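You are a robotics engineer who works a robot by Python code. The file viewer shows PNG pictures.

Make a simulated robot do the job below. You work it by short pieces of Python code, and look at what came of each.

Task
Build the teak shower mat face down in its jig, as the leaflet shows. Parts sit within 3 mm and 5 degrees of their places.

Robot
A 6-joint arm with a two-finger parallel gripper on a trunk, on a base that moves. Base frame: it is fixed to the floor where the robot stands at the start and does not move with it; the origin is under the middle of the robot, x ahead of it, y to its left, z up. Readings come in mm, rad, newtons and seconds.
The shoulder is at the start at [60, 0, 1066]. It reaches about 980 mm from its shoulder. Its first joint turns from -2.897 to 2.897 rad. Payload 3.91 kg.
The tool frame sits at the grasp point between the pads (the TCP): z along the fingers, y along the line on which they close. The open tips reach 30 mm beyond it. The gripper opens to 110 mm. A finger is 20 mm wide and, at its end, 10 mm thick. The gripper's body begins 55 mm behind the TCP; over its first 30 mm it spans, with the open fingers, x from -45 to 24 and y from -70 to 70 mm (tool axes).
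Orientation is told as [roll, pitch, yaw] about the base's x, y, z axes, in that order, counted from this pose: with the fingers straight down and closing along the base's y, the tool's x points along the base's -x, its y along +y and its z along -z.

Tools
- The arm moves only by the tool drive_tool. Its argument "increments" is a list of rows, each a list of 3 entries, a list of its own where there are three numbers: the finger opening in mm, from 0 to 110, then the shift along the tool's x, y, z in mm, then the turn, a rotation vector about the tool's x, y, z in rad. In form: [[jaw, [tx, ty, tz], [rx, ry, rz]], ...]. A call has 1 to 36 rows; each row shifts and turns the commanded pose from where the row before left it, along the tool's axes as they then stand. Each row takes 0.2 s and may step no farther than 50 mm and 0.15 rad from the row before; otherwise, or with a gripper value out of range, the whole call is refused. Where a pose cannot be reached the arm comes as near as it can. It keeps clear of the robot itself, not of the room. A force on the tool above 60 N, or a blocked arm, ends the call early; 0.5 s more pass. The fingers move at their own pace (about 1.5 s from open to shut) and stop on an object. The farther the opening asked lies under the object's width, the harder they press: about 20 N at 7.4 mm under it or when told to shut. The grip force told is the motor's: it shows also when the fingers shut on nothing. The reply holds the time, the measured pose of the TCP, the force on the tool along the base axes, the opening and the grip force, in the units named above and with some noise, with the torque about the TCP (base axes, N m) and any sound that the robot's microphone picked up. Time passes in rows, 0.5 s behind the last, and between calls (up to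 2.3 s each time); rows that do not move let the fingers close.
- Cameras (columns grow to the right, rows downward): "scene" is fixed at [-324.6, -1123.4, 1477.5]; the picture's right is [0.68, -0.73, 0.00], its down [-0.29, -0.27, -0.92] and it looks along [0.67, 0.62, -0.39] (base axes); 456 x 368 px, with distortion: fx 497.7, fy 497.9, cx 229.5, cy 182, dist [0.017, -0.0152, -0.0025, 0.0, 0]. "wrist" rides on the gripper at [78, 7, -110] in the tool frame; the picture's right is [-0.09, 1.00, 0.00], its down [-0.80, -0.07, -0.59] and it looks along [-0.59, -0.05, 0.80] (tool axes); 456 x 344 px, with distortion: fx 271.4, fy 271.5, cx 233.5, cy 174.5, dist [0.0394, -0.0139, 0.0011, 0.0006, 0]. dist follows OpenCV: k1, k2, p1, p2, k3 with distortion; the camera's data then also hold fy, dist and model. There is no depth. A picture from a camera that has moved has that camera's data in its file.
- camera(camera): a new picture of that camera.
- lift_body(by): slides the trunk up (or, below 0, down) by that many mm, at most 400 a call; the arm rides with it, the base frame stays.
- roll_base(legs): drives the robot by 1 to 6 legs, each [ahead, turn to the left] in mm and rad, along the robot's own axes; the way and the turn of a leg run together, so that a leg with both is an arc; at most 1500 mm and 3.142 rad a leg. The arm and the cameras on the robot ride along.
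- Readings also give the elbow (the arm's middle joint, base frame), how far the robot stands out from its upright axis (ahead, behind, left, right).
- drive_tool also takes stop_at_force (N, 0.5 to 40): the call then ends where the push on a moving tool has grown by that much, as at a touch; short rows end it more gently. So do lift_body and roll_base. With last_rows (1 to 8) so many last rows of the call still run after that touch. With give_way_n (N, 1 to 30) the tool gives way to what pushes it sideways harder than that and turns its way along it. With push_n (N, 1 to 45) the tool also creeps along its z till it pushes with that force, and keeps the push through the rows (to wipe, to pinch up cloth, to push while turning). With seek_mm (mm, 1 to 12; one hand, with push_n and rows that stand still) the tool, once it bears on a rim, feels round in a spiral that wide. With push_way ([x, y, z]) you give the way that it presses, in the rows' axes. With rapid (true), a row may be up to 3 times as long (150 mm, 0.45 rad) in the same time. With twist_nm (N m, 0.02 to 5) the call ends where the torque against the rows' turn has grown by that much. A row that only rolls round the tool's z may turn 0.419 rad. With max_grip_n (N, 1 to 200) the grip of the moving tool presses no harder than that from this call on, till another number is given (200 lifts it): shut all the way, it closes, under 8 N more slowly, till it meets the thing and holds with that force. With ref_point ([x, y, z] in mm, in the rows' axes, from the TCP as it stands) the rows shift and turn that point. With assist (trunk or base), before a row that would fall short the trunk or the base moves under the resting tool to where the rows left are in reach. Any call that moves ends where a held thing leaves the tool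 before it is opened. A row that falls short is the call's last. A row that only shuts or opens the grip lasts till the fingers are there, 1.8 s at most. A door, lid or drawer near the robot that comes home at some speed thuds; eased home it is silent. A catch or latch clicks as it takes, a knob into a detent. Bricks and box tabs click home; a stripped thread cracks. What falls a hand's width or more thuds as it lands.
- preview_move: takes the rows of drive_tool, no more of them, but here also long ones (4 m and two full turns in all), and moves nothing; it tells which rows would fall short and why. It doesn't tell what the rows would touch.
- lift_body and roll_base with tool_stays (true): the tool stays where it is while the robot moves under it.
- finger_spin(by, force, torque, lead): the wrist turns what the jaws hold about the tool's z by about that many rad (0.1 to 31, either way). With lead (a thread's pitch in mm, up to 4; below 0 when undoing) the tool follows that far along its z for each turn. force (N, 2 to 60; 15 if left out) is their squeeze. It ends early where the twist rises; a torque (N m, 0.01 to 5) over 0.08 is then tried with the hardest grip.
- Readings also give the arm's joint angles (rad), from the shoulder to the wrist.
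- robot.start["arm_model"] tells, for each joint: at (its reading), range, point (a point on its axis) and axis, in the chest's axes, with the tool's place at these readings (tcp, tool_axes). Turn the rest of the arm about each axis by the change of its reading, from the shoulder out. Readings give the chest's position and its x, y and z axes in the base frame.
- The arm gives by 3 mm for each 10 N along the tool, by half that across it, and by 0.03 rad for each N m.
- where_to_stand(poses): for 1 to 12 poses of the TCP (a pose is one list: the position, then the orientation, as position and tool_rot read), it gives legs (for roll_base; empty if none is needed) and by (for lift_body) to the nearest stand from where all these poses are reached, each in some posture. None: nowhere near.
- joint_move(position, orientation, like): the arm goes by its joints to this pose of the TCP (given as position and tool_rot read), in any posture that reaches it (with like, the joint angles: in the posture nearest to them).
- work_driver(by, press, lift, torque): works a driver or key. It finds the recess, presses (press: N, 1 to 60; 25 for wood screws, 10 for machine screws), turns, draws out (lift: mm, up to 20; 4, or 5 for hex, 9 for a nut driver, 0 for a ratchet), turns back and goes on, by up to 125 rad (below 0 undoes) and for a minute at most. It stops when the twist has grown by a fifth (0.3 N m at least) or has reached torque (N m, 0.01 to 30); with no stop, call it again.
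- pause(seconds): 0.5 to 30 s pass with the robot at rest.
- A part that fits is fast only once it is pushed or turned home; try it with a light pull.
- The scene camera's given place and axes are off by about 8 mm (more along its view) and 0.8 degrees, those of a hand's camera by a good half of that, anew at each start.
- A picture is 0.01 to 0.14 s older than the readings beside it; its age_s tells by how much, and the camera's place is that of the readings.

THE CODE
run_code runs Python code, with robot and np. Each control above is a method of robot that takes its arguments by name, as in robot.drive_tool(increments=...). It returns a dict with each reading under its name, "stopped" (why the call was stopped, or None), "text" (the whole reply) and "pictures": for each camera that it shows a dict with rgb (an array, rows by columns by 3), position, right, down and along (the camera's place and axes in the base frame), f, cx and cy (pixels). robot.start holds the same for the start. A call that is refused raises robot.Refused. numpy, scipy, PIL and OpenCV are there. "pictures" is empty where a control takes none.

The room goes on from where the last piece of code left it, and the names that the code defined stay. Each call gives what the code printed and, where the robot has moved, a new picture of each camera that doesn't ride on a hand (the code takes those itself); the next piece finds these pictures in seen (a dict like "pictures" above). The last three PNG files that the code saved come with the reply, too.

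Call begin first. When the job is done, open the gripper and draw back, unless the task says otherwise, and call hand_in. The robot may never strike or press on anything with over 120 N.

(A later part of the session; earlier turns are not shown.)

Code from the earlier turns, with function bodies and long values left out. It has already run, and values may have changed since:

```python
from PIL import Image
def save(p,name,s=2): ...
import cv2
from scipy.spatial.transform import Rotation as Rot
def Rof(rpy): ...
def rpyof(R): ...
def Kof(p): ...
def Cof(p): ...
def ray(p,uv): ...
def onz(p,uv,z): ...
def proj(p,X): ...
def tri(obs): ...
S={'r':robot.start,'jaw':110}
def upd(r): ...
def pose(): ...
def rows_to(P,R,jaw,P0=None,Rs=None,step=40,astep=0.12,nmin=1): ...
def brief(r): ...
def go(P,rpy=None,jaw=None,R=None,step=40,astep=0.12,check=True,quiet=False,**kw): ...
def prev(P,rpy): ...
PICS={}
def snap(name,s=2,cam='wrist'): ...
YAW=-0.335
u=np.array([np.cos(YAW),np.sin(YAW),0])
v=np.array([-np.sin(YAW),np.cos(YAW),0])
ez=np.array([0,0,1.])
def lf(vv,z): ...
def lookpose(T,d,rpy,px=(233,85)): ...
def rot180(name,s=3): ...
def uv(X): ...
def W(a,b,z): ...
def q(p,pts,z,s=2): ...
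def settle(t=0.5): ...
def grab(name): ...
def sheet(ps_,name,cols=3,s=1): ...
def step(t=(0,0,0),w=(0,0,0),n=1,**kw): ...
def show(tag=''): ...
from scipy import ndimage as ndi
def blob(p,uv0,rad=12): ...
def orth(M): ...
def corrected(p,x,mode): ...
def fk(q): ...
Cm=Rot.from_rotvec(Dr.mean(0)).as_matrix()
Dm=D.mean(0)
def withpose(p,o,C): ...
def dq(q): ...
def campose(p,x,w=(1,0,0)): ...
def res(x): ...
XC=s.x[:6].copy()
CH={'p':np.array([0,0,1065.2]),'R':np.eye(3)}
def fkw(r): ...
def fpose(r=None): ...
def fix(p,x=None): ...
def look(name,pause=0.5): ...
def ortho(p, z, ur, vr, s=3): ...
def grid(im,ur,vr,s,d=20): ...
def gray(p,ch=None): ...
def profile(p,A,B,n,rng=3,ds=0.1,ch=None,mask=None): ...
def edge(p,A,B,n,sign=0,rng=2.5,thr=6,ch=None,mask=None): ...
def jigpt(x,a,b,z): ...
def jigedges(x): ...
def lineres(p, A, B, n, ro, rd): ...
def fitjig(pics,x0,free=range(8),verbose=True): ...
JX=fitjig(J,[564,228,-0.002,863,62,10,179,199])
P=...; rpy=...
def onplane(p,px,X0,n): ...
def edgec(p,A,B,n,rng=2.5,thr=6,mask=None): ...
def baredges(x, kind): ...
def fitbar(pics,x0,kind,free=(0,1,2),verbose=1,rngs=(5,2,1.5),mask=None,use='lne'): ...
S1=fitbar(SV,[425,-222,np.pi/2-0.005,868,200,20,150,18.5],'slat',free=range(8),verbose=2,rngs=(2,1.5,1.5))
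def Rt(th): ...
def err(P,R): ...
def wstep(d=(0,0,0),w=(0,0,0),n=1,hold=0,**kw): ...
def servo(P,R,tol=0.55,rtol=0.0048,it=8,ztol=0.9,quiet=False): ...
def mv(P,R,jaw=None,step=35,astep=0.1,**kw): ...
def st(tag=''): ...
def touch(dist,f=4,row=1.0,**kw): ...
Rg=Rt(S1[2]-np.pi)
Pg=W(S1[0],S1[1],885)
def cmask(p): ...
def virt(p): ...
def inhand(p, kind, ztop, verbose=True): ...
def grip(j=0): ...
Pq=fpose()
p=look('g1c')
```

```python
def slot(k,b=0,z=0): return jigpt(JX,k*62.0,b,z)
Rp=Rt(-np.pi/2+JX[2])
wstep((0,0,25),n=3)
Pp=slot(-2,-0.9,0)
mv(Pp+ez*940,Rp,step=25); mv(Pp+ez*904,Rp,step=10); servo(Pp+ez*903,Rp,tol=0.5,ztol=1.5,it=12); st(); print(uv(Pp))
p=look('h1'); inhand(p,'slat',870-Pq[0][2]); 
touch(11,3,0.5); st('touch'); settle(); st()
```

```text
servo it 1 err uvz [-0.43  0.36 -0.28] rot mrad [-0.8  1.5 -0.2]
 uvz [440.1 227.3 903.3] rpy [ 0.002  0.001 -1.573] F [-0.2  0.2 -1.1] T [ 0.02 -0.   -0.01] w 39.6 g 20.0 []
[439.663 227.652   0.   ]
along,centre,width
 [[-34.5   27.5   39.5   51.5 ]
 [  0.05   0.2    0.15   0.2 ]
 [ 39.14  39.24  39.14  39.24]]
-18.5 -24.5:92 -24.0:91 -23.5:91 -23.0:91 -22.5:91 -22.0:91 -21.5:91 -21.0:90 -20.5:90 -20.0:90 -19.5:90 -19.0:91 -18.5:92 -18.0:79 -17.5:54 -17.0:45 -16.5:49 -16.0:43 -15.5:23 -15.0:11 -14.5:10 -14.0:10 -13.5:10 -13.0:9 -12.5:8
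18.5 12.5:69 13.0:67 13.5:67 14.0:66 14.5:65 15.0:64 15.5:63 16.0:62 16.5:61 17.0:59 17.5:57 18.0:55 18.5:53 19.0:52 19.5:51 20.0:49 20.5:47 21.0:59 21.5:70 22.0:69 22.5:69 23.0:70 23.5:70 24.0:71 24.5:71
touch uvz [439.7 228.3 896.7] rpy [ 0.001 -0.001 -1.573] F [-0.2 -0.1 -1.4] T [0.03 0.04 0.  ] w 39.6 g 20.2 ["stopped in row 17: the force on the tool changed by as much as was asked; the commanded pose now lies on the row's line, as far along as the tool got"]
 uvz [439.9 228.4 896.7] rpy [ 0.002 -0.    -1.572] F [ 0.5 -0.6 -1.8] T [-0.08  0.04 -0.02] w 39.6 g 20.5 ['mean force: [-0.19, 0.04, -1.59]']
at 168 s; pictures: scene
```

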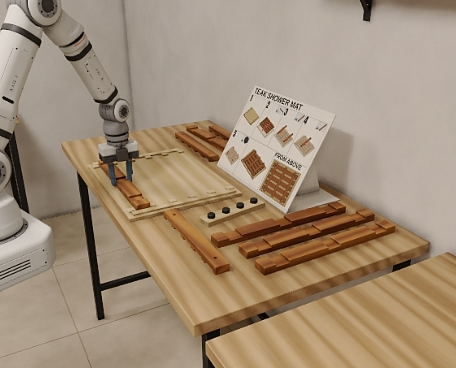

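```python
for k in range(5):
    wstep((0,0,-0.8),hold=3); st(k)
    if S['r']['ft_force'][2]>5: break
p=look('h2'); inhand(p,'slat',870-Pq[0][2]); save(p,'x.png',2)
```

```text
0 uvz [439.7 227.7 897. ] rpy [-0.     0.    -1.573] F [-0.3 -0.2  0.1] T [-0.15  0.02 -0.11] w 39.6 g 19.4 ['mean force: [0.18, 0.29, 0.49]']
1 uvz [440.  227.7 897. ] rpy [ 0.002  0.001 -1.571] F [ 0.  -0.6  2.2] T [0.13 0.03 0.05] w 39.6 g 20.2 ['mean force: [-0.3, -0.15, 3.08]']
2 uvz [440.2 227.8 896.8] rpy [ 0.    -0.    -1.574] F [-1.2 -2.5  4.5] T [0.01 0.08 0.02] w 39.6 g 19.7 ['mean force: [-1.83, -2.14, 6.36]']
3 uvz [440.2 227.7 896.8] rpy [ 0.001 -0.001 -1.574] F [-1.7 -2.8  8.1] T [-0.03  0.08  0.09] w 39.6 g 19.8 ['mean force: [-2.42, -2.16, 8.23]']
along,centre,width
 [[27.5  39.5  51.5 ]
 [ 0.2   0.2   0.25]
 [39.44 39.24 39.34]]
-18.5 -24.5:91 -24.0:91 -23.5:91 -23.0:91 -22.5:90 -22.0:90 -21.5:91 -21.0:90 -20.5:90 -20.0:90 -19.5:90 -19.0:92 -18.5:92 -18.0:76 -17.5:52 -17.0:46 -16.5:51 -16.0:42 -15.5:22 -15.0:11 -14.5:10 -14.0:10 -13.5:10 -13.0:9 -12.5:8
18.5 12.5:69 13.0:68 13.5:67 14.0:66 14.5:65 15.0:64 15.5:63 16.0:63 16.5:61 17.0:59 17.5:57 18.0:56 18.5:54 19.0:53 19.5:52 20.0:50 20.5:47 21.0:57 21.5:70 22.0:70 22.5:69 23.0:70 23.5:71 24.0:71 24.5:71
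at 172 s; pictures: scene, x.png
```

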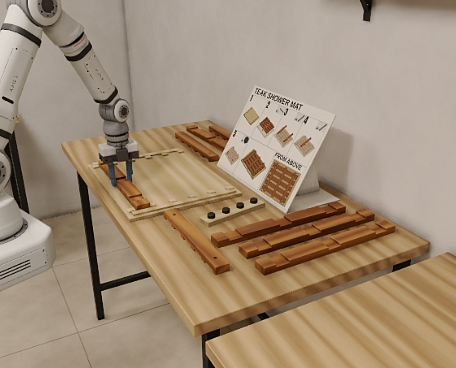

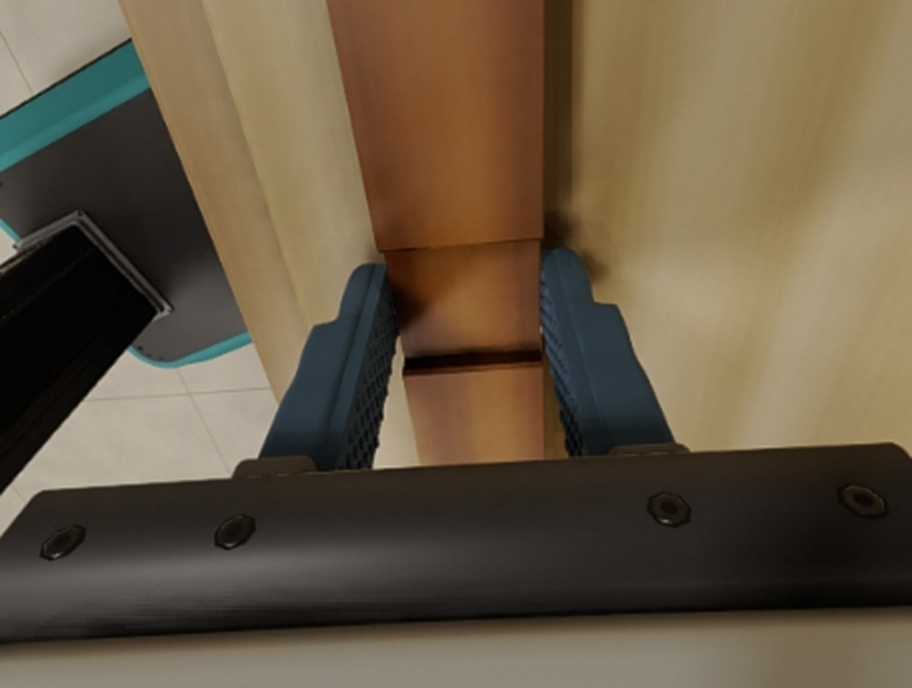

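```python
wstep((0,0,2.0),hold=3); st()
def release(j=48):
    S['jaw']=j; upd(robot.drive_tool(increments=[[j,[0,0,0],[0,0,0]]])); upd(robot.drive_tool(increments=[[j,[0,0,0],[0,0,0]]]*3))
release(49); st('open')
wstep((0,0,55),n=5); S['jaw']=110
V=[]
for nm,T,ya,d,px in (('v0',slot(-2,180,880),-1.571,200,(233,60)),('v1',slot(-2,-180,880),-1.571,200,(233,110)),('v2',slot(-2,-170,875),-3.14,220,(233,170)),('v3',slot(-2,170,875),-3.14,220,(233,170))):
    rpy=[0,0,YAW+ya]; P=lookpose(T,d,rpy,px); print(uv(P).round(0)); assert P[2]>935
    mv(P,Rof(rpy)); V.append(look(nm))
sheet(V,'sheet.png',2,2)
x=fitbar(V,[439.7,228.6,np.pi/2-0.002,882,199.5,19.92,148.86,18.49],'slat',free=(0,1,2,3),verbose=2,rngs=(2,1.5,1.5))
```

```text
uvz [440.  227.8 897. ] rpy [ 0.002  0.    -1.573] F [-0.4  0.5 -0.2] T [0.05 0.07 0.08] w 39.6 g 19.6 ['mean force: [0.08, -0.17, 0.62]']
open uvz [439.9 227.9 896.1] rpy [ 0.002  0.    -1.573] F [ 0.3  0.1 -0.2] T [-0.01  0.02 -0.02] w 48.3 g 0.0 ['mean force: [-0.3, -0.05, -0.23]']
[438. 377. 964.]
[440.  49. 954.]
[489.  54. 944.]
!! t: 184.0
position: [471.6, -108.3, 942.2]
tool_rot: [-0.027, 0.003, 2.972]
ft_force: [-0.1, 0.2, 0.1]
wrist_torque: [0.03, -0.02, 0.05]
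width: 110.1
grip_force: 0.0
joint angles: [0.271, 0.367, 0.0, 2.149, 0.047, 0.628, 3.002]
elbow: [228.9, -48.7, 1424.7]
out of reach, approached as far as the arm can: row 15 (row 15: joint 6 at its end (1 is at the shoulder); short by 3.0 mm and 0.07 rad)
joints allow a turn about the tool's z of: [0.0, -5.934]
trunk travel left (down, up): [-490.0, 120.0]
robot x, y, heading: [-1.8, -1.1, -0.004]
stands out: [574.0, 260.0, 263.0, 263.0]
chest position: [0.2, 0.4, 1065.8]
chest axes: [[1.0, 0.0001, -0.0001], [-0.0001, 1.0, -0.0002], [0.0001, 0.0002, 1.0]]
Traceback (most recent call last):
  File "code33", line 9, in <module>
    mv(P,Rof(rpy)); V.append(look(nm))
    ~~^^^^^^^^^^^^
  File "code28", line 24, in mv
    if r['stopped'] or 'short' in r['text']: print('!!',r['text']); raise RuntimeError('move stopped')
                                                                    ^^^^^^^^^^^^^^^^^^^^^^^^^^^^^^^^^^
RuntimeError: move stopped
at 184 s; pictures: scene
```

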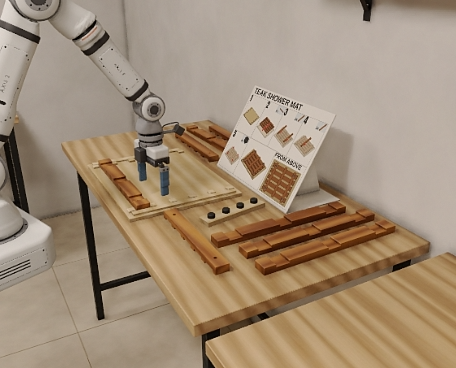

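```python
V.append(look('v2'))
rpy=[0,0,YAW-2.3]; P=lookpose(slot(-2,180,875),220,rpy,(233,160)); print(uv(P)); mv(P,Rof(rpy)); V.append(look('v3'))
sheet(V,'sheet.png',2,2)
x=fitbar(V,[439.7,228.6,np.pi/2-0.002,882,199.5,19.92,148.86,18.49],'slat',free=(0,1,2,3),verbose=2,rngs=(2,1.5,1.5))
```

```text
[471.514 437.603 948.651]
!! t: 185.4
position: [495.4, -38.9, 943.1]
tool_rot: [-0.039, 0.003, 3.112]
ft_force: [-0.8, -1.1, 0.3]
wrist_torque: [0.0, 0.03, -0.04]
width: 110.1
grip_force: 0.1
joint angles: [0.106, 0.384, 0.0, 2.114, 0.066, 0.644, 3.012]
elbow: [243.7, -21.2, 1424.0]
out of reach, approached as far as the arm can: row 3 (row 3: joint 6 at its end (1 is at the shoulder); short by 24.0 mm and 0.035 rad)
joints allow a turn about the tool's z of: [0.0, -5.934]
trunk travel left (down, up): [-490.0, 120.0]
robot x, y, heading: [-1.8, -1.1, -0.004]
stands out: [598.0, 260.0, 263.0, 263.0]
chest position: [-0.1, -0.1, 1065.8]
chest axes: [[1.0, 0.0001, 0.0002], [-0.0001, 1.0, 0.0004], [-0.0002, -0.0004, 1.0]]
Traceback (most recent call last):
  File "code34", line 2, in <module>
    rpy=[0,0,YAW-2.3]; P=lookpose(slot(-2,180,875),220,rpy,(233,160)); print(uv(P)); mv(P,Rof(rpy)); V.append(look('v3'))
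                                                                                     ~~^^^^^^^^^^^^
  File "code28", line 24, in mv
    if r['stopped'] or 'short' in r['text']: print('!!',r['text']); raise RuntimeError('move stopped')
                                                                    ^^^^^^^^^^^^^^^^^^^^^^^^^^^^^^^^^^
RuntimeError: move stopped
at 185 s; pictures: scene
```

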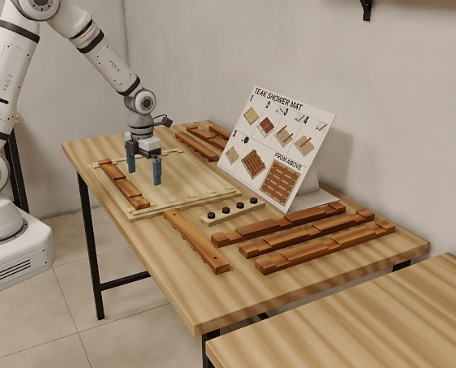

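```python
def mv(P,R,jaw=None,step=35,astep=0.1,**kw):
    if jaw is not None: S['jaw']=jaw
    P0,Rs=fpose(); rows=rows_to(P,R,S['jaw'],P0,Rs,step,astep)
    for i in range(0,len(rows),36):
        t=robot.preview_move(increments=rows[i:i+36])['text']
        if 'every row is in reach' not in t: print('PREVIEW',t); raise RuntimeError('not in reach, not moved')
        r=upd(robot.drive_tool(increments=rows[i:i+36],**kw))
        if r['stopped'] or 'short' in r['text']: print('!!',r['text']); raise RuntimeError('move stopped')
    return r
mv(fpose()[0]+ez*15,Rt(-2.0)); st()
rpy=[0,0,YAW-2.1]; P=lookpose(slot(-2,180,875),220,rpy,(233,160)); mv(P,Rof(rpy)); V.append(look('v3'))
sheet(V,'sheet.png',2,2)
x=fitbar(V,[439.7,228.6,np.pi/2-0.002,882,199.5,19.92,148.86,18.49],'slat',free=(0,1,2,3),verbose=2,rngs=(2,1.5,1.5))
```

```text
uvz [480.3 125.8 959.3] rpy [-0.002  0.004 -1.997] F [ 0.1 -0.2  0.4] T [0.02 0.04 0.  ] w 110.1 g 0.0 []
slat [439.84 228.48   1.57 880.85 199.5   19.92 148.86  18.49] th 1.5677 n 26 rms 0.51
0 l+23/-20:0.0 l+23/+20:-0.0 l+58/-20:0.1 l+58/+20:-0.1 l+93/-20:0.0 l+93/+20:-0.0 l+172/-20:0.2 l+172/+20:1.0 e+200/-13:1.1
1 n-167/-14:-0.5 n-130/-14:-0.1 l-196/-20:0.6 l-196/+20:0.6 e-200/-13:0.1
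2 n-130/-14:1.4 n-18/-14:0.0 l-196/-20:0.0 l-196/+20:0.1 l-58/-20:-0.2 e-200/-13:0.9
3 n+130/-14:0.5 n+167/-14:-0.7 l+93/-20:0.0 l+172/-20:0.1 l+172/+20:0.2 e+200/-13:-0.0
at 191 s; pictures: scene, sheet.png
```

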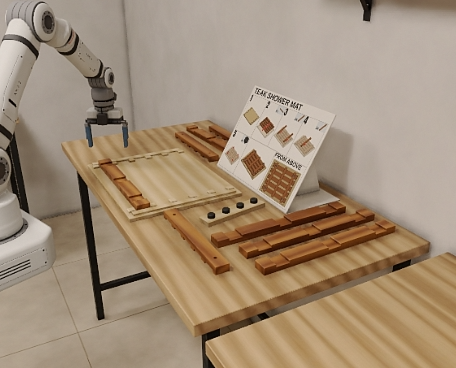

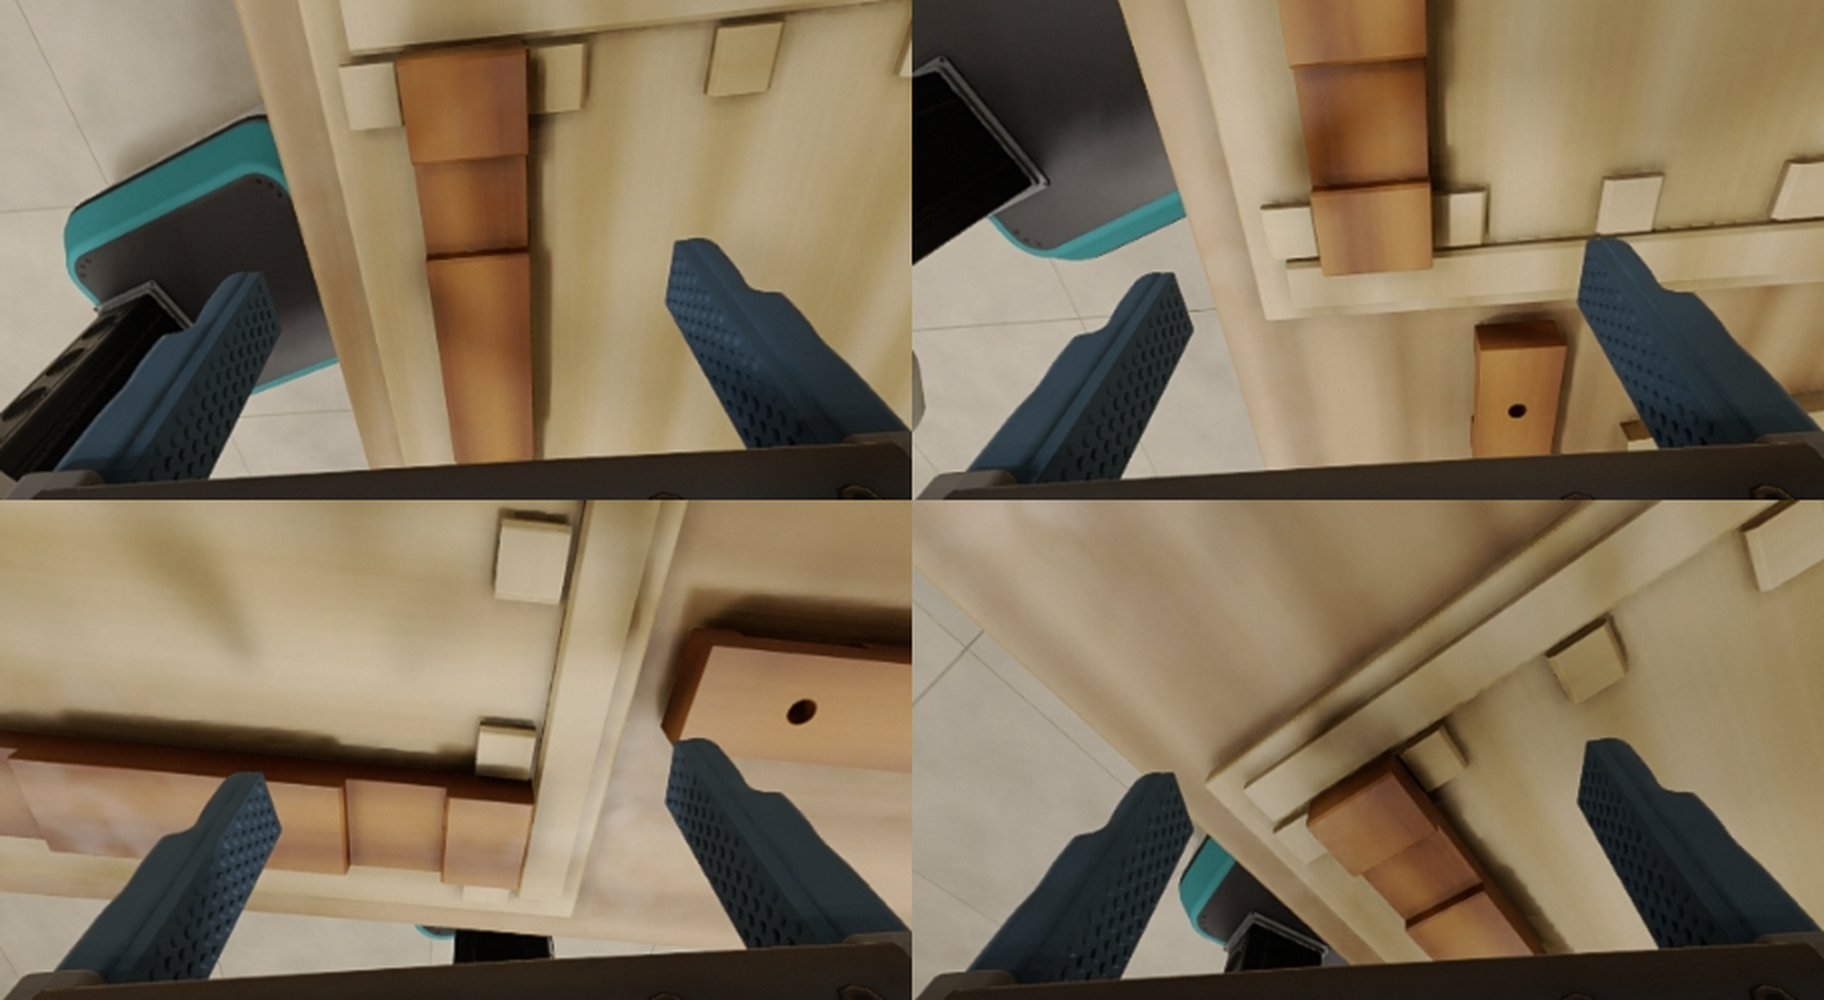

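```python
ZT=850.2
mv(W(540,100,1000),Rt(-1.0)); mv(W(600,-290,1000),Rt(0)); A1=look('A1')
mv(W(730,-295,1010),Rt(0)); A2=look('A2')
ur=(520,990); vr=(-410,-150)
Image.fromarray(np.hstack([grid(ortho(p,870,ur,vr,2),ur,vr,2) for p in (A1,A2)])).save('o.png')
```

```text
at 199 s; pictures: scene, o.png
```

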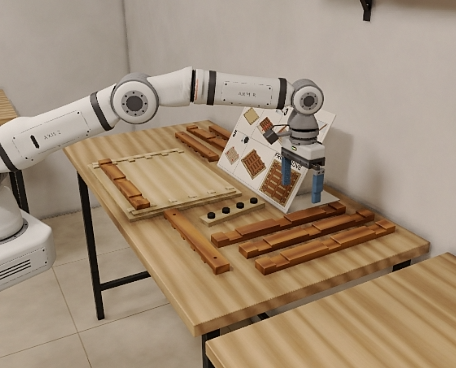

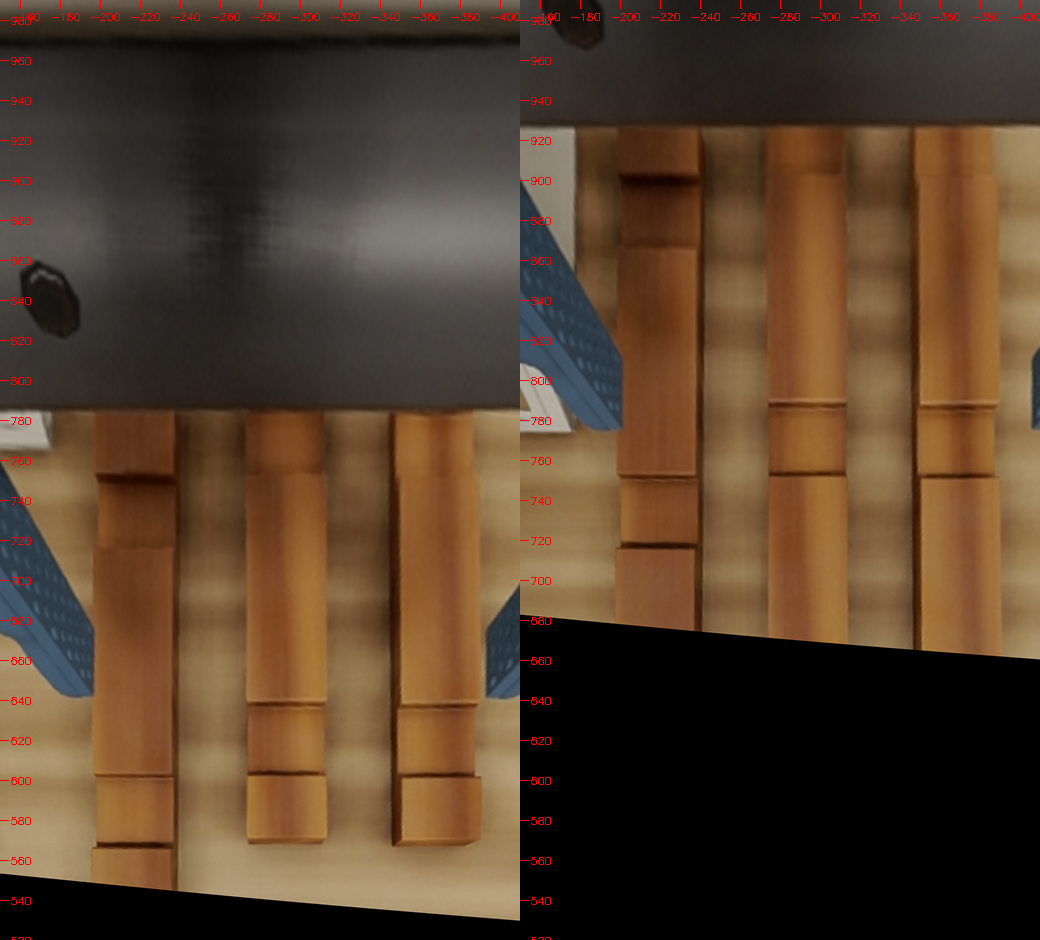

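```python
SL=[870.1,199.5,19.92,148.86,18.49]
S2=fitbar([A1,A2],[735,-217.5,0]+SL,'slat',rngs=(3,2,1.5),verbose=2)
S3=fitbar([A1,A2],[771,-293,0]+SL,'slat',rngs=(3,2,1.5))
S4=fitbar([A1,A2],[770.5,-370,0]+SL,'slat',rngs=(3,2,1.5))
def notchfit(p,ztop):
    # along-offset of the slat's middle notch in the hand (camera side positive)
    q_=virt(p); m=cmask(p); out=[]
    e1=edge(q_,W(-12,-18.6,ztop),W(12,-18.6,ztop),v,-1,rng=2.2,mask=m,thr=3)
    pr=profile(q_,W(-12,-18.5,ztop),W(12,-18.5,ztop),v,rng=6,ds=0.1,mask=m)
    ss,g=pr; k=np.argmin(ndi.gaussian_filter1d(g,3)); lo=g[k]; 
    j=k
    while j>0 and g[j]<lo+0.25*(g[:15].mean()-lo): j-=1
    far=-18.5+ss[j]
    e2=edge(q_,W(-12,20.3,ztop),W(12,20.3,ztop),v,1,rng=3,mask=m,thr=3)
    return far,(20.3+e2[0] if e2 else None)
for n in('g1','g1b','g1c','h1','h2'): print(n,notchfit(PICS[n],-14.5))
Rg=Rt(S2[2]); Pg=W(S2[0],S2[1],884.5)
mv(Pg+ez*75-u*15,Rg,jaw=52); A3=look('A3'); S2=fitbar([A1,A2,A3],S2,'slat',rngs=(2,1.5)); Rg=Rt(S2[2]); Pg=W(S2[0],S2[1],884.5)
mv(Pg+ez*25,Rg); servo(Pg+ez*25,Rg,tol=0.8,it=4)
wstep((0,0,-24),n=8,stop_at_force=6); st()
servo(Pg,Rg,tol=0.7,it=5); st()
p=look('g2'); save(p,'x.png',2); o=inhand(p,'slat',870-fpose()[0][2]); print(notchfit(p,870-fpose()[0][2]),S2[:2]-uv(fpose()[0])[:2])
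```

```text
slat [ 734.55 -217.03   -0.01  870.1   199.5    19.92  148.86   18.49] th -0.0115 n 14 rms 0.58
0 n-130/-14:1.1 n+18/-14:-0.2 l-128/-20:0.1 l-93/-20:-0.2 l-58/-20:-0.4
1 n-18/-14:-0.3 n+18/-14:0.3 n+130/-14:1.2 n+167/-14:-1.2 l-58/-20:0.4 l+23/-20:0.3 l+58/-20:0.2 l+93/-20:-0.1 l+93/+20:0.2
slat [ 770.36 -293.23   -0.    870.1   199.5    19.92  148.86   18.49] th -0.0001 n 20 rms 0.40
slat [ 769.26 -369.78    0.    870.1   199.5    19.92  148.86   18.49] th 0.0042 n 19 rms 0.29
g1 (np.float64(-15.400000000000032), np.float64(20.800000000000004))
g1b (np.float64(-15.700000000000031), np.float64(20.900000000000006))
g1c (np.float64(-15.700000000000031), np.float64(20.900000000000006))
h1 (np.float64(-15.800000000000031), np.float64(20.900000000000006))
h2 (np.float64(-15.800000000000031), np.float64(21.000000000000004))
slat [ 734.17 -216.99   -0.01  870.1   199.5    19.92  148.86   18.49] th -0.0102 n 22 rms 0.57
servo it 2 err uvz [-0.44  0.04 -0.05] rot mrad [ 2.7  2.2 -3.9]
 uvz [ 732.7 -216.5  886.9] rpy [-0.003 -0.003 -0.006] F [0.1 1.2 0.2] T [-0.01 -0.04  0.  ] w 52.0 g 0.0 []
servo it 1 err uvz [ 0.62 -0.41  0.24] rot mrad [ 2.2  2.2 -3.9]
 uvz [ 733.6 -216.6  884.3] rpy [-0.002 -0.002 -0.006] F [ 1.7  1.  -0.9] T [-0.01 -0.03  0.  ] w 52.0 g 0.1 []
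along,centre,width
 [[-34.5   27.5   39.5   51.5 ]
 [ -0.05  -0.35  -0.3   -0.25]
 [ 40.34  39.34  39.44  39.54]]
-18.5 -24.5:58 -24.0:58 -23.5:58 -23.0:58 -22.5:58 -22.0:58 -21.5:58 -21.0:57 -20.5:67 -20.0:86 -19.5:96 -19.0:100 -18.5:94 -18.0:62 -17.5:27 -17.0:16 -16.5:18 -16.0:19 -15.5:19 -15.0:18 -14.5:19 -14.0:37 -13.5:58 -13.0:49 -12.5:33
18.5 12.5:67 13.0:67 13.5:67 14.0:67 14.5:66 15.0:65 15.5:64 16.0:64 16.5:59 17.0:40 17.5:23 18.0:19 18.5:35 19.0:67 19.5:74 20.0:72 20.5:73 21.0:73 21.5:73 22.0:74 22.5:74 23.0:74 23.5:75 24.0:75 24.5:76
(np.float64(-17.600000000000023), np.float64(18.700000000000003)) [ 0.38  -0.327]
at 205 s; pictures: scene, x.png
```

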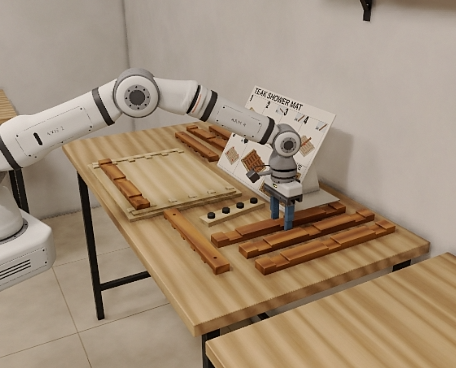

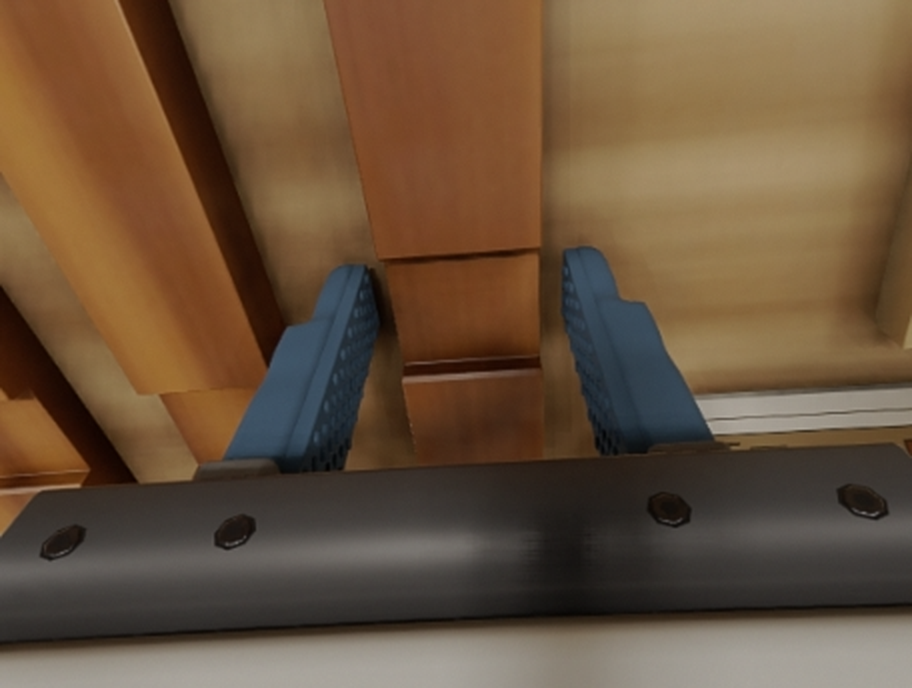

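```python
def held(name,ztop,kind='slat'):
    p=look(name); o=inhand(p,kind,ztop,verbose=False); f=notchfit(p,ztop) if kind=='slat' else None
    c=(f[0]+f[1])/2-1.75 if f and f[1] is not None else None
    print(name,'lateral',o[:,1].round(2),'width',o[:,2].round(2),'notch',f,'c',c); return c
grip(0); st('shut'); zg=fpose()[0][2]
wstep((0,0,15),n=5,hold=3,stop_at_force=10); st('lifted'); c=held('g2b',870-zg)
wstep((0,0,45),n=3)
mv(W(540,-215,950),Rt(0),step=25); mv(W(545,0,950),Rt(-np.pi/2),step=20,astep=0.08); st()
Pp=slot(1,-c,0)
mv(Pp+ez*940,Rp,step=25); mv(Pp+ez*906,Rp,step=10); c=held('h2',870-zg); Pp=slot(1,-c,0)
servo(Pp+ez*905,Rp,tol=0.5,ztol=1.5,it=12); st(); print(uv(Pp))
```

```text
shut uvz [ 734.1 -216.8  884.4] rpy [-0.003 -0.003 -0.006] F [ 0.2  0.2 -0.2] T [ 0.02  0.02 -0.01] w 39.2 g 19.5 ['mean force: [0.15, -0.27, -0.02]']
lifted uvz [ 733.6 -216.5  900.4] rpy [-0.003 -0.003 -0.006] F [ 0.2  0.5 -2.8] T [-0.03 -0.01  0.  ] w 39.2 g 19.5 ['mean force: [-0.15, -0.04, -2.02]']
g2b lateral [-0.05  0.    0.1 ] width [39.54 39.44 39.84] notch (np.float64(-17.600000000000023), np.float64(18.700000000000003)) c -1.20000000000001
 uvz [545.8  -1.3 949.1] rpy [ 0.001 -0.002 -1.565] F [-1.1 -0.1 -1.8] T [ 0.01 -0.02  0.01] w 39.2 g 20.4 []
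h2 lateral [0.15 0.2  0.2 ] width [39.74 39.64 39.64] notch (np.float64(-18.200000000000024), np.float64(18.800000000000004)) c -1.45000000000001
servo it 5 err uvz [-0.45  0.09  0.24] rot mrad [-2.5  3.   0.6]
 uvz [626.1 229.5 904.8] rpy [ 0.003  0.003 -1.574] F [-0.2  0.3 -1.8] T [ 0.02 -0.03 -0.04] w 39.2 g 19.5 []
[625.668 229.598   0.   ]
at 224 s; pictures: scene
```

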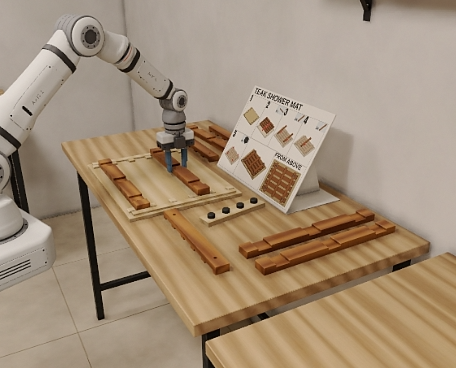

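```python
def lower(dist,f=5):
    touch(dist,3,0.5); st('touch')
    for k in range(6):
        wstep((0,0,-0.8),hold=3); st(k)
        if S['r']['ft_force'][2]>f: break
lower(11); print('expected',zg+12.2)
```

```text
touch uvz [625.3 229.5 896.8] rpy [-0.003  0.003 -1.574] F [ 0.5  0.7 -1.8] T [-0.09 -0.02  0.  ] w 39.2 g 20.2 ["stopped in row 21: the force on the tool changed by as much as was asked; the commanded pose now lies on the row's line, as far along as the tool got"]
0 uvz [626.1 230.  897.1] rpy [-0.004  0.004 -1.573] F [-0.1 -2.9 -2.3] T [-0.11  0.02  0.01] w 39.2 g 19.8 ['mean force: [-0.85, -1.3, -1.39]']
1 uvz [626.3 230.1 897. ] rpy [-0.002  0.004 -1.573] F [-0.6  0.4  0.1] T [-0.06 -0.03  0.02] w 39.2 g 20.0 ['mean force: [-0.21, -0.18, -0.11]']
2 uvz [625.8 229.9 896.7] rpy [-0.003  0.004 -1.573] F [ 0.9 -1.5  2.5] T [-0.12  0.01  0.01] w 39.2 g 19.5 ['mean force: [0.64, -1.75, 2.71]']
3 uvz [626.1 230.  896.3] rpy [-0.003  0.004 -1.573] F [-1.  -1.6  5.5] T [-0.1   0.02  0.01] w 39.2 g 19.8 ['mean force: [-0.73, -0.26, 4.96]']
expected 896.574215114125
at 232 s; pictures: scene
```

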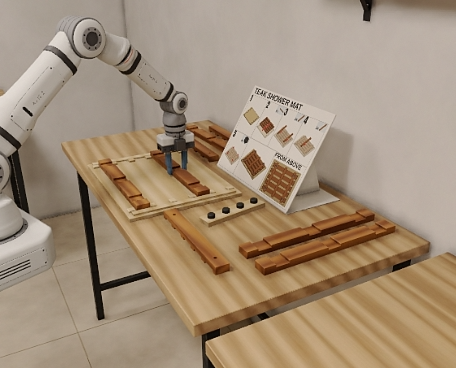

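```python
wstep((0,0,1.5),hold=2); release(49); st('open'); wstep((0,0,60),n=5); S['jaw']=110
def checkslat(k,tag):
    V=[]
    for nm,T,ya,d,px in ((tag+'a',slot(k,180,880),-1.571,200,(233,60)),(tag+'b',slot(k,-180,880),-1.571,200,(233,100))):
        rpy=[0,0,YAW+ya]; P=lookpose(T,d,rpy,px); assert P[2]>935
        mv(P,Rof(rpy)); V.append(look(nm))
    sheet(V,'sheet.png',2,2); c=uv(slot(k))
    x=fitbar(V,[c[0],c[1],np.pi/2+JX[2],882.2,199.5,19.92,148.86,18.49],'slat',free=(0,1,2),verbose=1,rngs=(2,1.5,1.5)); print('slot',c); return V
V2=checkslat(1,'k1')
mv(W(520,0,1020),Rt(-0.5)); print(S['r']['text'])
```

```text
open uvz [626.8 229.7 896.1] rpy [-0.004  0.004 -1.573] F [-0.4  0.5 -1. ] T [-0.01  0.01  0.03] w 48.4 g 0.0 ['mean force: [0.3, 0.07, -0.12]']
slat [626.28 229.05   1.57 882.2  199.5   19.92 148.86  18.49] th 1.5668 n 13 rms 0.53
slot [625.665 228.148   0.   ]
t: 243.7
position: [488.8, -171.3, 1023.3]
tool_rot: [0.002, 0.002, -0.833]
ft_force: [0.6, 0.6, -0.2]
wrist_torque: [0.0, -0.02, 0.03]
width: 109.8
grip_force: 0.1
joint angles: [0.382, 0.3, 0.0, 1.967, 0.003, 0.876, 0.449]
elbow: [203.4, -57.8, 1434.3]
joints allow a turn about the tool's z of: [2.443, -3.316]
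trunk travel left (down, up): [-490.0, 120.0]
robot x, y, heading: [-1.8, -1.1, -0.004]
stands out: [549.0, 260.0, 263.0, 263.0]
chest position: [0.5, 0.0, 1065.8]
chest axes: [[1.0, 0.0001, -0.0004], [-0.0001, 1.0, 0.0002], [0.0004, -0.0002, 1.0]]
at 244 s; pictures: scene, sheet.png
```

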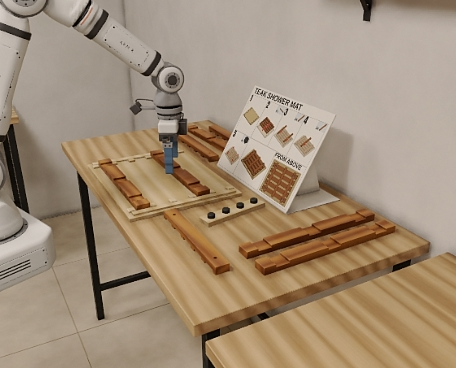

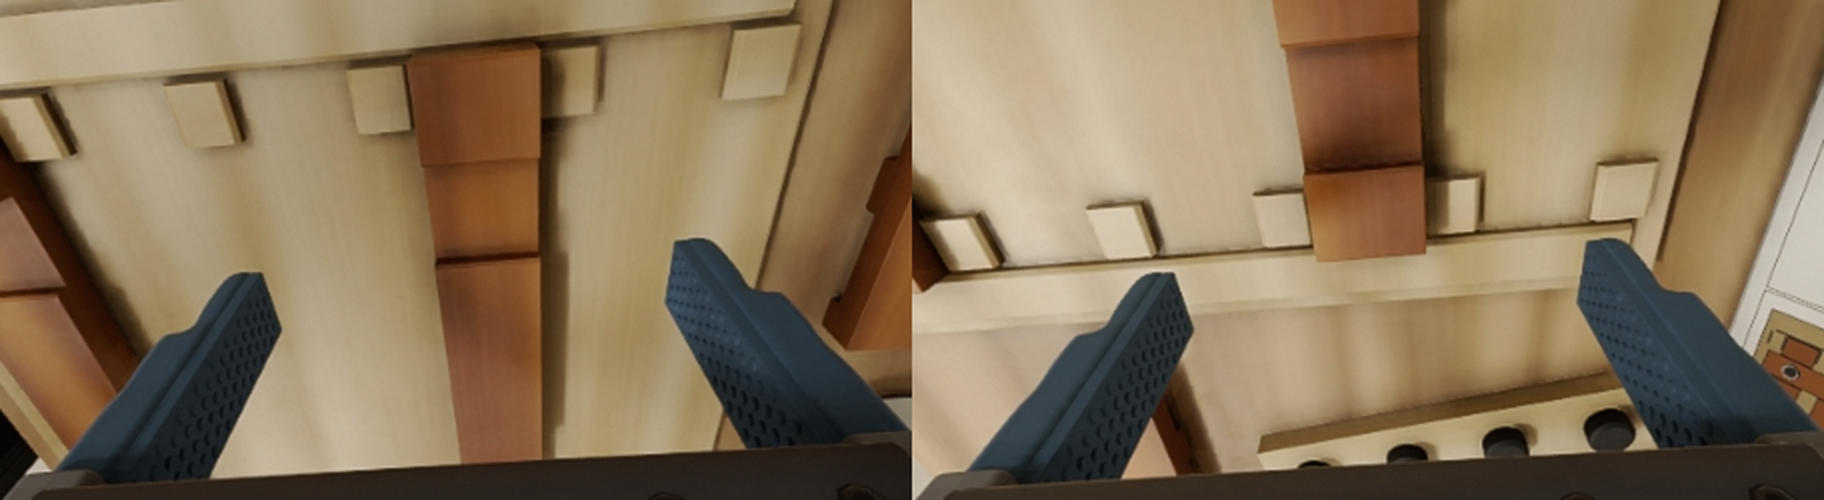

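```python
r=upd(robot.roll_base(legs=[[0,-0.6],[110,0]],stop_at_force=15)); print(r['text'])
r=settle(1.0); print(r['text'])
```

```text
t: 251.8
position: [400.5, -469.3, 1023.8]
tool_rot: [-0.001, 0.003, -1.436]
ft_force: [0.5, -0.4, -0.3]
wrist_torque: [0.01, 0.01, 0.0]
width: 109.8
grip_force: 0.1
joint angles: [0.38, 0.3, 0.0, 1.967, 0.002, 0.876, 0.452]
elbow: [231.9, -213.5, 1437.0]
trunk travel left (down, up): [-490.0, 120.0]
robot x, y, heading: [94.1, -51.3, -0.605]
stands out: [548.0, 260.0, 263.0, 263.0]
chest position: [94.1, -49.8, 1065.9]
chest axes: [[0.823, -0.568, 0.0001], [0.568, 0.823, 0.0], [-0.0001, 0.0001, 1.0]]
t: 252.8
position: [401.8, -469.1, 1022.4]
tool_rot: [-0.001, 0.005, -1.436]
ft_force: [0.6, -0.1, -0.2]
mean force: [-0.12, -0.12, 0.13]
wrist_torque: [0.01, 0.0, -0.01]
width: 109.8
grip_force: 0.0
joint angles: [0.38, 0.3, 0.0, 1.967, 0.002, 0.876, 0.452]
elbow: [231.9, -213.5, 1437.0]
trunk travel left (down, up): [-490.0, 120.0]
robot x, y, heading: [94.0, -51.4, -0.603]
stands out: [549.0, 260.0, 263.0, 263.0]
chest position: [94.3, -50.2, 1065.9]
chest axes: [[0.8238, -0.5669, -0.0004], [0.5669, 0.8238, 0.0], [0.0003, -0.0002, 1.0]]
at 253 s; pictures: scene
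```

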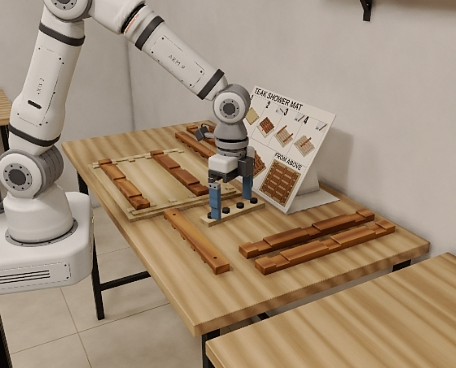

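```python
ACC=[]
def upd(r):
    S['r']=r
    if 'joint angles' in r and ACC is not None and S.get('acc'): ACC.append(r)
    return r
def rechest():
    A=np.array([r['chest axes'] for r in ACC]); hd=np.unique(np.round(np.arctan2(A[:,0,1],A[:,0,0]),5)); R=Rot.from_euler('z',hd.mean()).as_matrix()
    d=np.array([np.array(r['position'])-R@fk(dq(r['joint angles']))[0] for r in ACC]); CH['R']=R; CH['p']=d.mean(0)
    dy=[Rot.from_matrix(Rof(r['tool_rot'])@(R@fk(dq(r['joint angles']))[1]).T).as_rotvec() for r in ACC]
    print('heading',hd.mean().round(5),hd.std().round(5),len(hd),'chest',CH['p'],d.std(0),'reported',np.mean([r['chest position'] for r in ACC],0),'rot diff mrad',np.mean(dy,0)*1000,len(ACC))
S['acc']=True; settle(); rechest(); st()
def jigviews(tag,lst):
    V=[]
    for i,(a,b,ya) in enumerate(lst):
        rpy=[0,0,YAW+ya]; P=lookpose(W(a,b,866),225,rpy,(233,70 if b>200 else 90)); assert P[2]>940
        mv(P,Rof(rpy)); V.append(look(tag+str(i)))
    return V
mv(W(560,-100,1000),Rt(-np.pi/2))
JB=jigviews('jb',[(500,35,-1.571),(600,35,-1.571),(600,420,-1.571),(500,420,-1.571)])
rechest(); JB=[fix(p) for p in JB]
JX0=JX.copy(); JXb=fitjig(JB,JX,free=(0,1,2)); print(JXb[:3]-JX0[:3])
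sheet(JB,'sheet.png',2,1)
save(robot.camera(camera='scene')['pictures']['scene'],'scene.png',3)
```

```text
heading -0.60273 0.0 1 chest [  95.897  -50.422 1064.907] [0. 0. 0.] reported [  94.2  -50.1 1065.9] rot diff mrad [0.513 1.404 0.374] 1
 uvz [ 533.6 -310.9 1022.6] rpy [-0.     0.003 -1.101] F [ 0.  -0.1  0.8] T [ 0.    0.   -0.02] w 109.8 g 0.1 ['mean force: [0.01, -0.16, -0.04]']
heading -0.60291 0.00013 4 chest [  94.883  -50.307 1064.641] [0.786 0.504 0.411] reported [  94.14  -50.04 1065.9 ] rot diff mrad [-0.172 -0.599  0.883] 10
[563.717 228.243  -0.003 865.98   61.873  10.058 178.163 198.427] th mrad -2.7179102216063984 n 68 rms 0.5840487497886173
0 du -0.09 (7) dv 0.20 (8)
1 du 0.01 (9) dv 0.50 (10)
2 du 0.10 (9) dv -0.90 (10)
3 du -0.10 (7) dv -0.15 (8)
[ 0.052 -0.039 -0.001]
at 264 s; pictures: scene, sheet.png, scene.png
```

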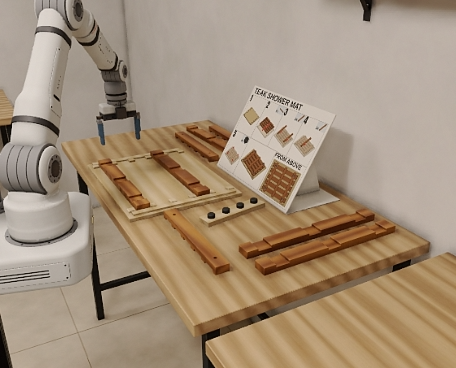

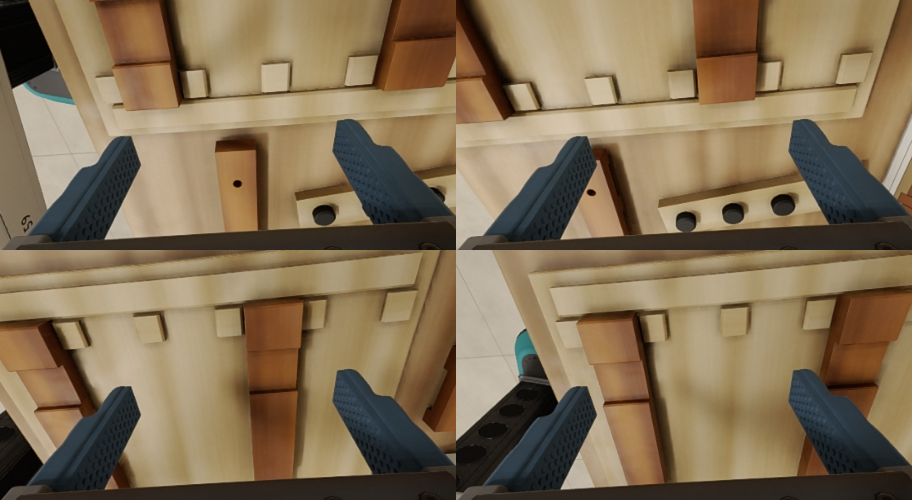

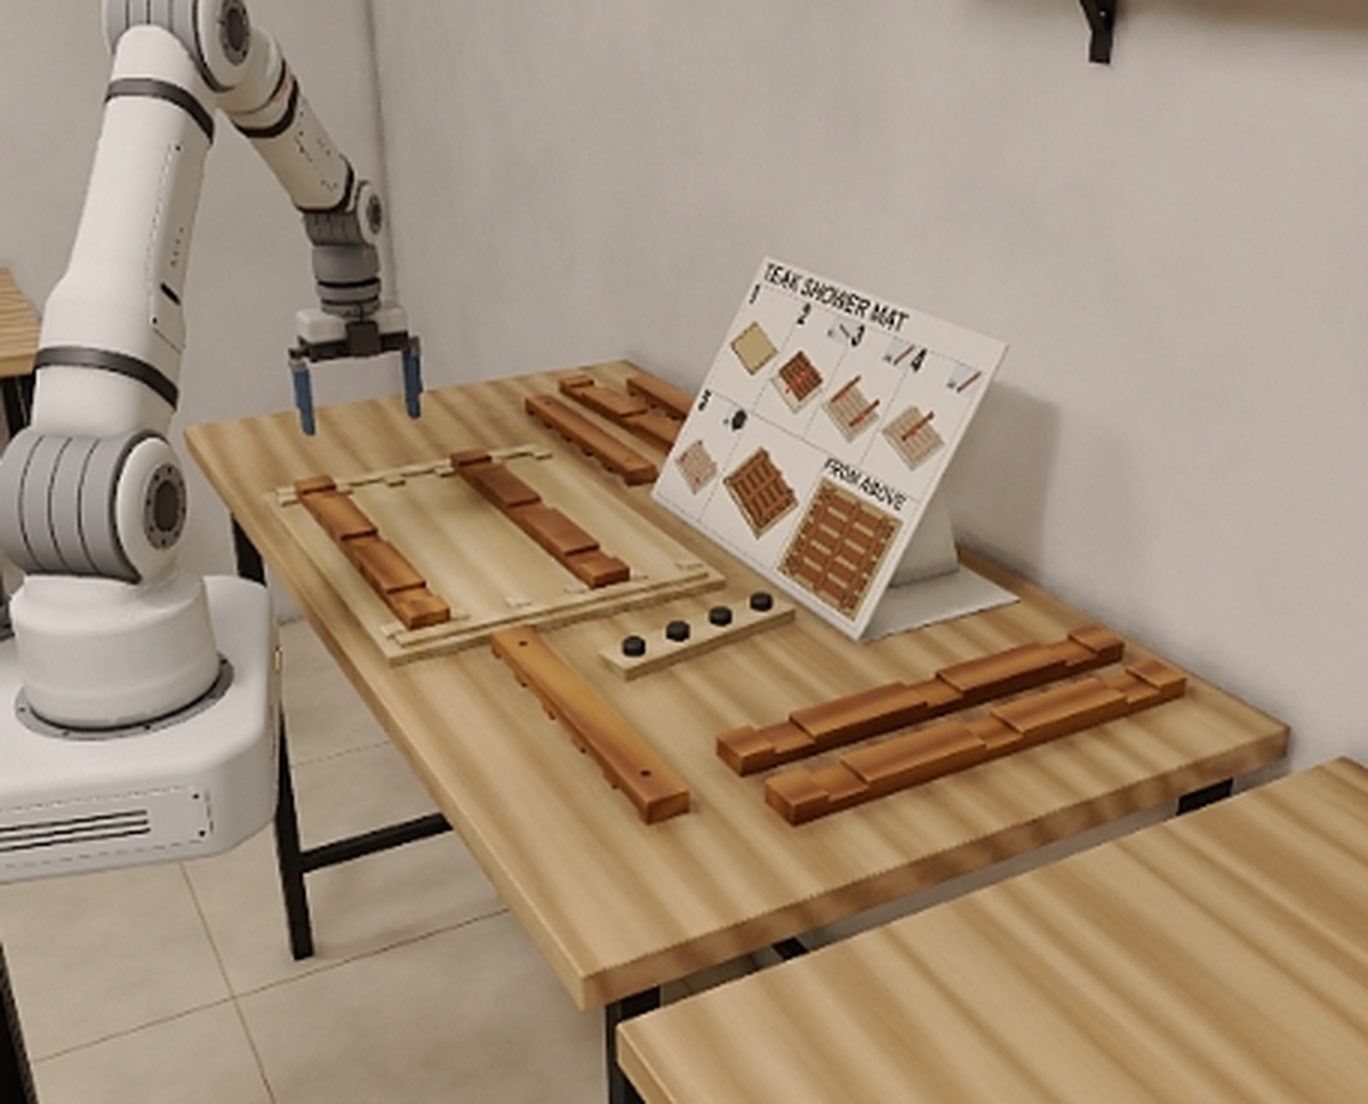

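```python
JX[:3]=(JX0[:3]+JXb[:3])/2; Rp=Rt(-np.pi/2+JX[2])
def straddle(X,th,kind,tag,extra=[],jaw=52,z=884.5):
    Rg=Rt(X[2]+th); Pg=W(X[0],X[1],z)
    mv(Pg+ez*75+Rg[:,0]*15,Rg,jaw=jaw); a=look(tag+'a'); X=fitbar(extra+[a],X,kind,rngs=(2,1.5)); Rg=Rt(X[2]+th); Pg=W(X[0],X[1],z)
    mv(Pg+ez*27,Rg); servo(Pg+ez*27,Rg,tol=0.8,it=4)
    r=wstep((0,0,-26),n=9,stop_at_force=6); st()
    assert not r['stopped']
    servo(Pg,Rg,tol=0.7,it=5); st(); c=held(tag+'b',X[3]-fpose()[0][2],kind); save(PICS[tag+'b'],'x.png',2); return X
mv(W(560,100,1000),Rt(-1.2)); mv(W(600,-250,980),Rt(0),jaw=52)
S3=straddle(S3,0,'slat','g3')
grip(0); st('shut'); zg=fpose()[0][2]
wstep((0,0,15),n=5,hold=3,stop_at_force=10); st('lifted'); c=held('g3c',870-zg)
wstep((0,0,50),n=3)
mv(W(550,-290,955),Rt(0),step=25); mv(W(545,0,955),Rt(-np.pi/2),step=20,astep=0.08); st()
def over(k,c,zg):
    Pp=slot(k,-c,0)
    mv(Pp+ez*945,Rp,step=25); mv(Pp+ez*922,Rp,step=10); c2=held('h',870-zg); Pp=slot(k,-(c+c2)/2,0)
    servo(Pp+ez*920,Rp,tol=1,ztol=3,it=3); wstep((0,0,-15),n=5,stop_at_force=5); st()
    servo(Pp+ez*905,Rp,tol=0.5,ztol=1.5,it=12); st(); print(uv(Pp))
over(0,c,zg)
```

```text
slat [ 770.41 -292.4    -0.    870.1   199.5    19.92  148.86   18.49] th -0.0007 n 8 rms 0.26
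servo it 3 err uvz [0.9  0.86 0.8 ] rot mrad [ 2.4 -1.2 -2. ]
 uvz [ 770.2 -292.1  884.8] rpy [-0.002  0.001  0.003] F [ 0.7  0.2 -0.1] T [ 0.01  0.   -0.04] w 52.3 g 0.0 []
servo it 0 err uvz [ 0.25 -0.27 -0.27] rot mrad [ 2.4 -1.2 -3.4]
 uvz [ 770.2 -292.1  884.8] rpy [-0.002  0.001  0.003] F [ 0.7  0.2 -0.1] T [ 0.01  0.   -0.04] w 52.3 g 0.0 []
g3b lateral [-0.35  0.1  -0.3  -0.25] width [39.74 39.24 38.84 38.94] notch (np.float64(-16.900000000000027), np.float64(19.400000000000002)) c -0.5000000000000124
shut uvz [ 770.  -292.1  884.2] rpy [-0.002  0.001 -0.006] F [ 0.4  0.3 -0.1] T [-0.01 -0.01  0.  ] w 39.5 g 19.7 ['mean force: [-0.1, 0.02, 0.14]']
lifted uvz [ 769.8 -292.   900.1] rpy [-0.003 -0.001 -0.006] F [ 0.2  0.9 -1.5] T [ 0.03  0.   -0.03] w 39.5 g 20.2 ['mean force: [-0.21, -0.11, -1.8]']
g3c lateral [ 0.1   0.   -0.05] width [39.84 38.44 38.74] notch (np.float64(-16.60000000000003), np.float64(19.700000000000003)) c -0.2000000000000135
 uvz [547.1   1.2 956.5] rpy [-0.001  0.004 -1.568] F [-0.6  0.3 -1.7] T [-0.01 -0.01  0.03] w 39.5 g 20.4 []
h lateral [0.25 0.   0.   0.  ] width [39.34 39.44 39.44 39.44] notch (np.float64(-17.100000000000026), np.float64(19.800000000000004)) c -0.400000000000011
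servo it 2 err uvz [-0.31 -0.91 -0.78] rot mrad [-0.2 -0.1  1.9]
 uvz [563.4 227.9 905.3] rpy [-0.002 -0.001 -1.574] F [-0.1  0.8 -2.3] T [ 0.01 -0.03  0.01] w 39.5 g 19.5 []
servo it 2 err uvz [ 0.41 -0.14 -0.15] rot mrad [-0.2 -0.1  1.1]
 uvz [563.3 228.7 905.2] rpy [-0.     0.    -1.574] F [ 0.1 -0.4 -2.4] T [-0.03  0.01  0.02] w 39.5 g 20.3 []
[563.692 228.563   0.   ]
at 297 s; pictures: scene, x.png
```

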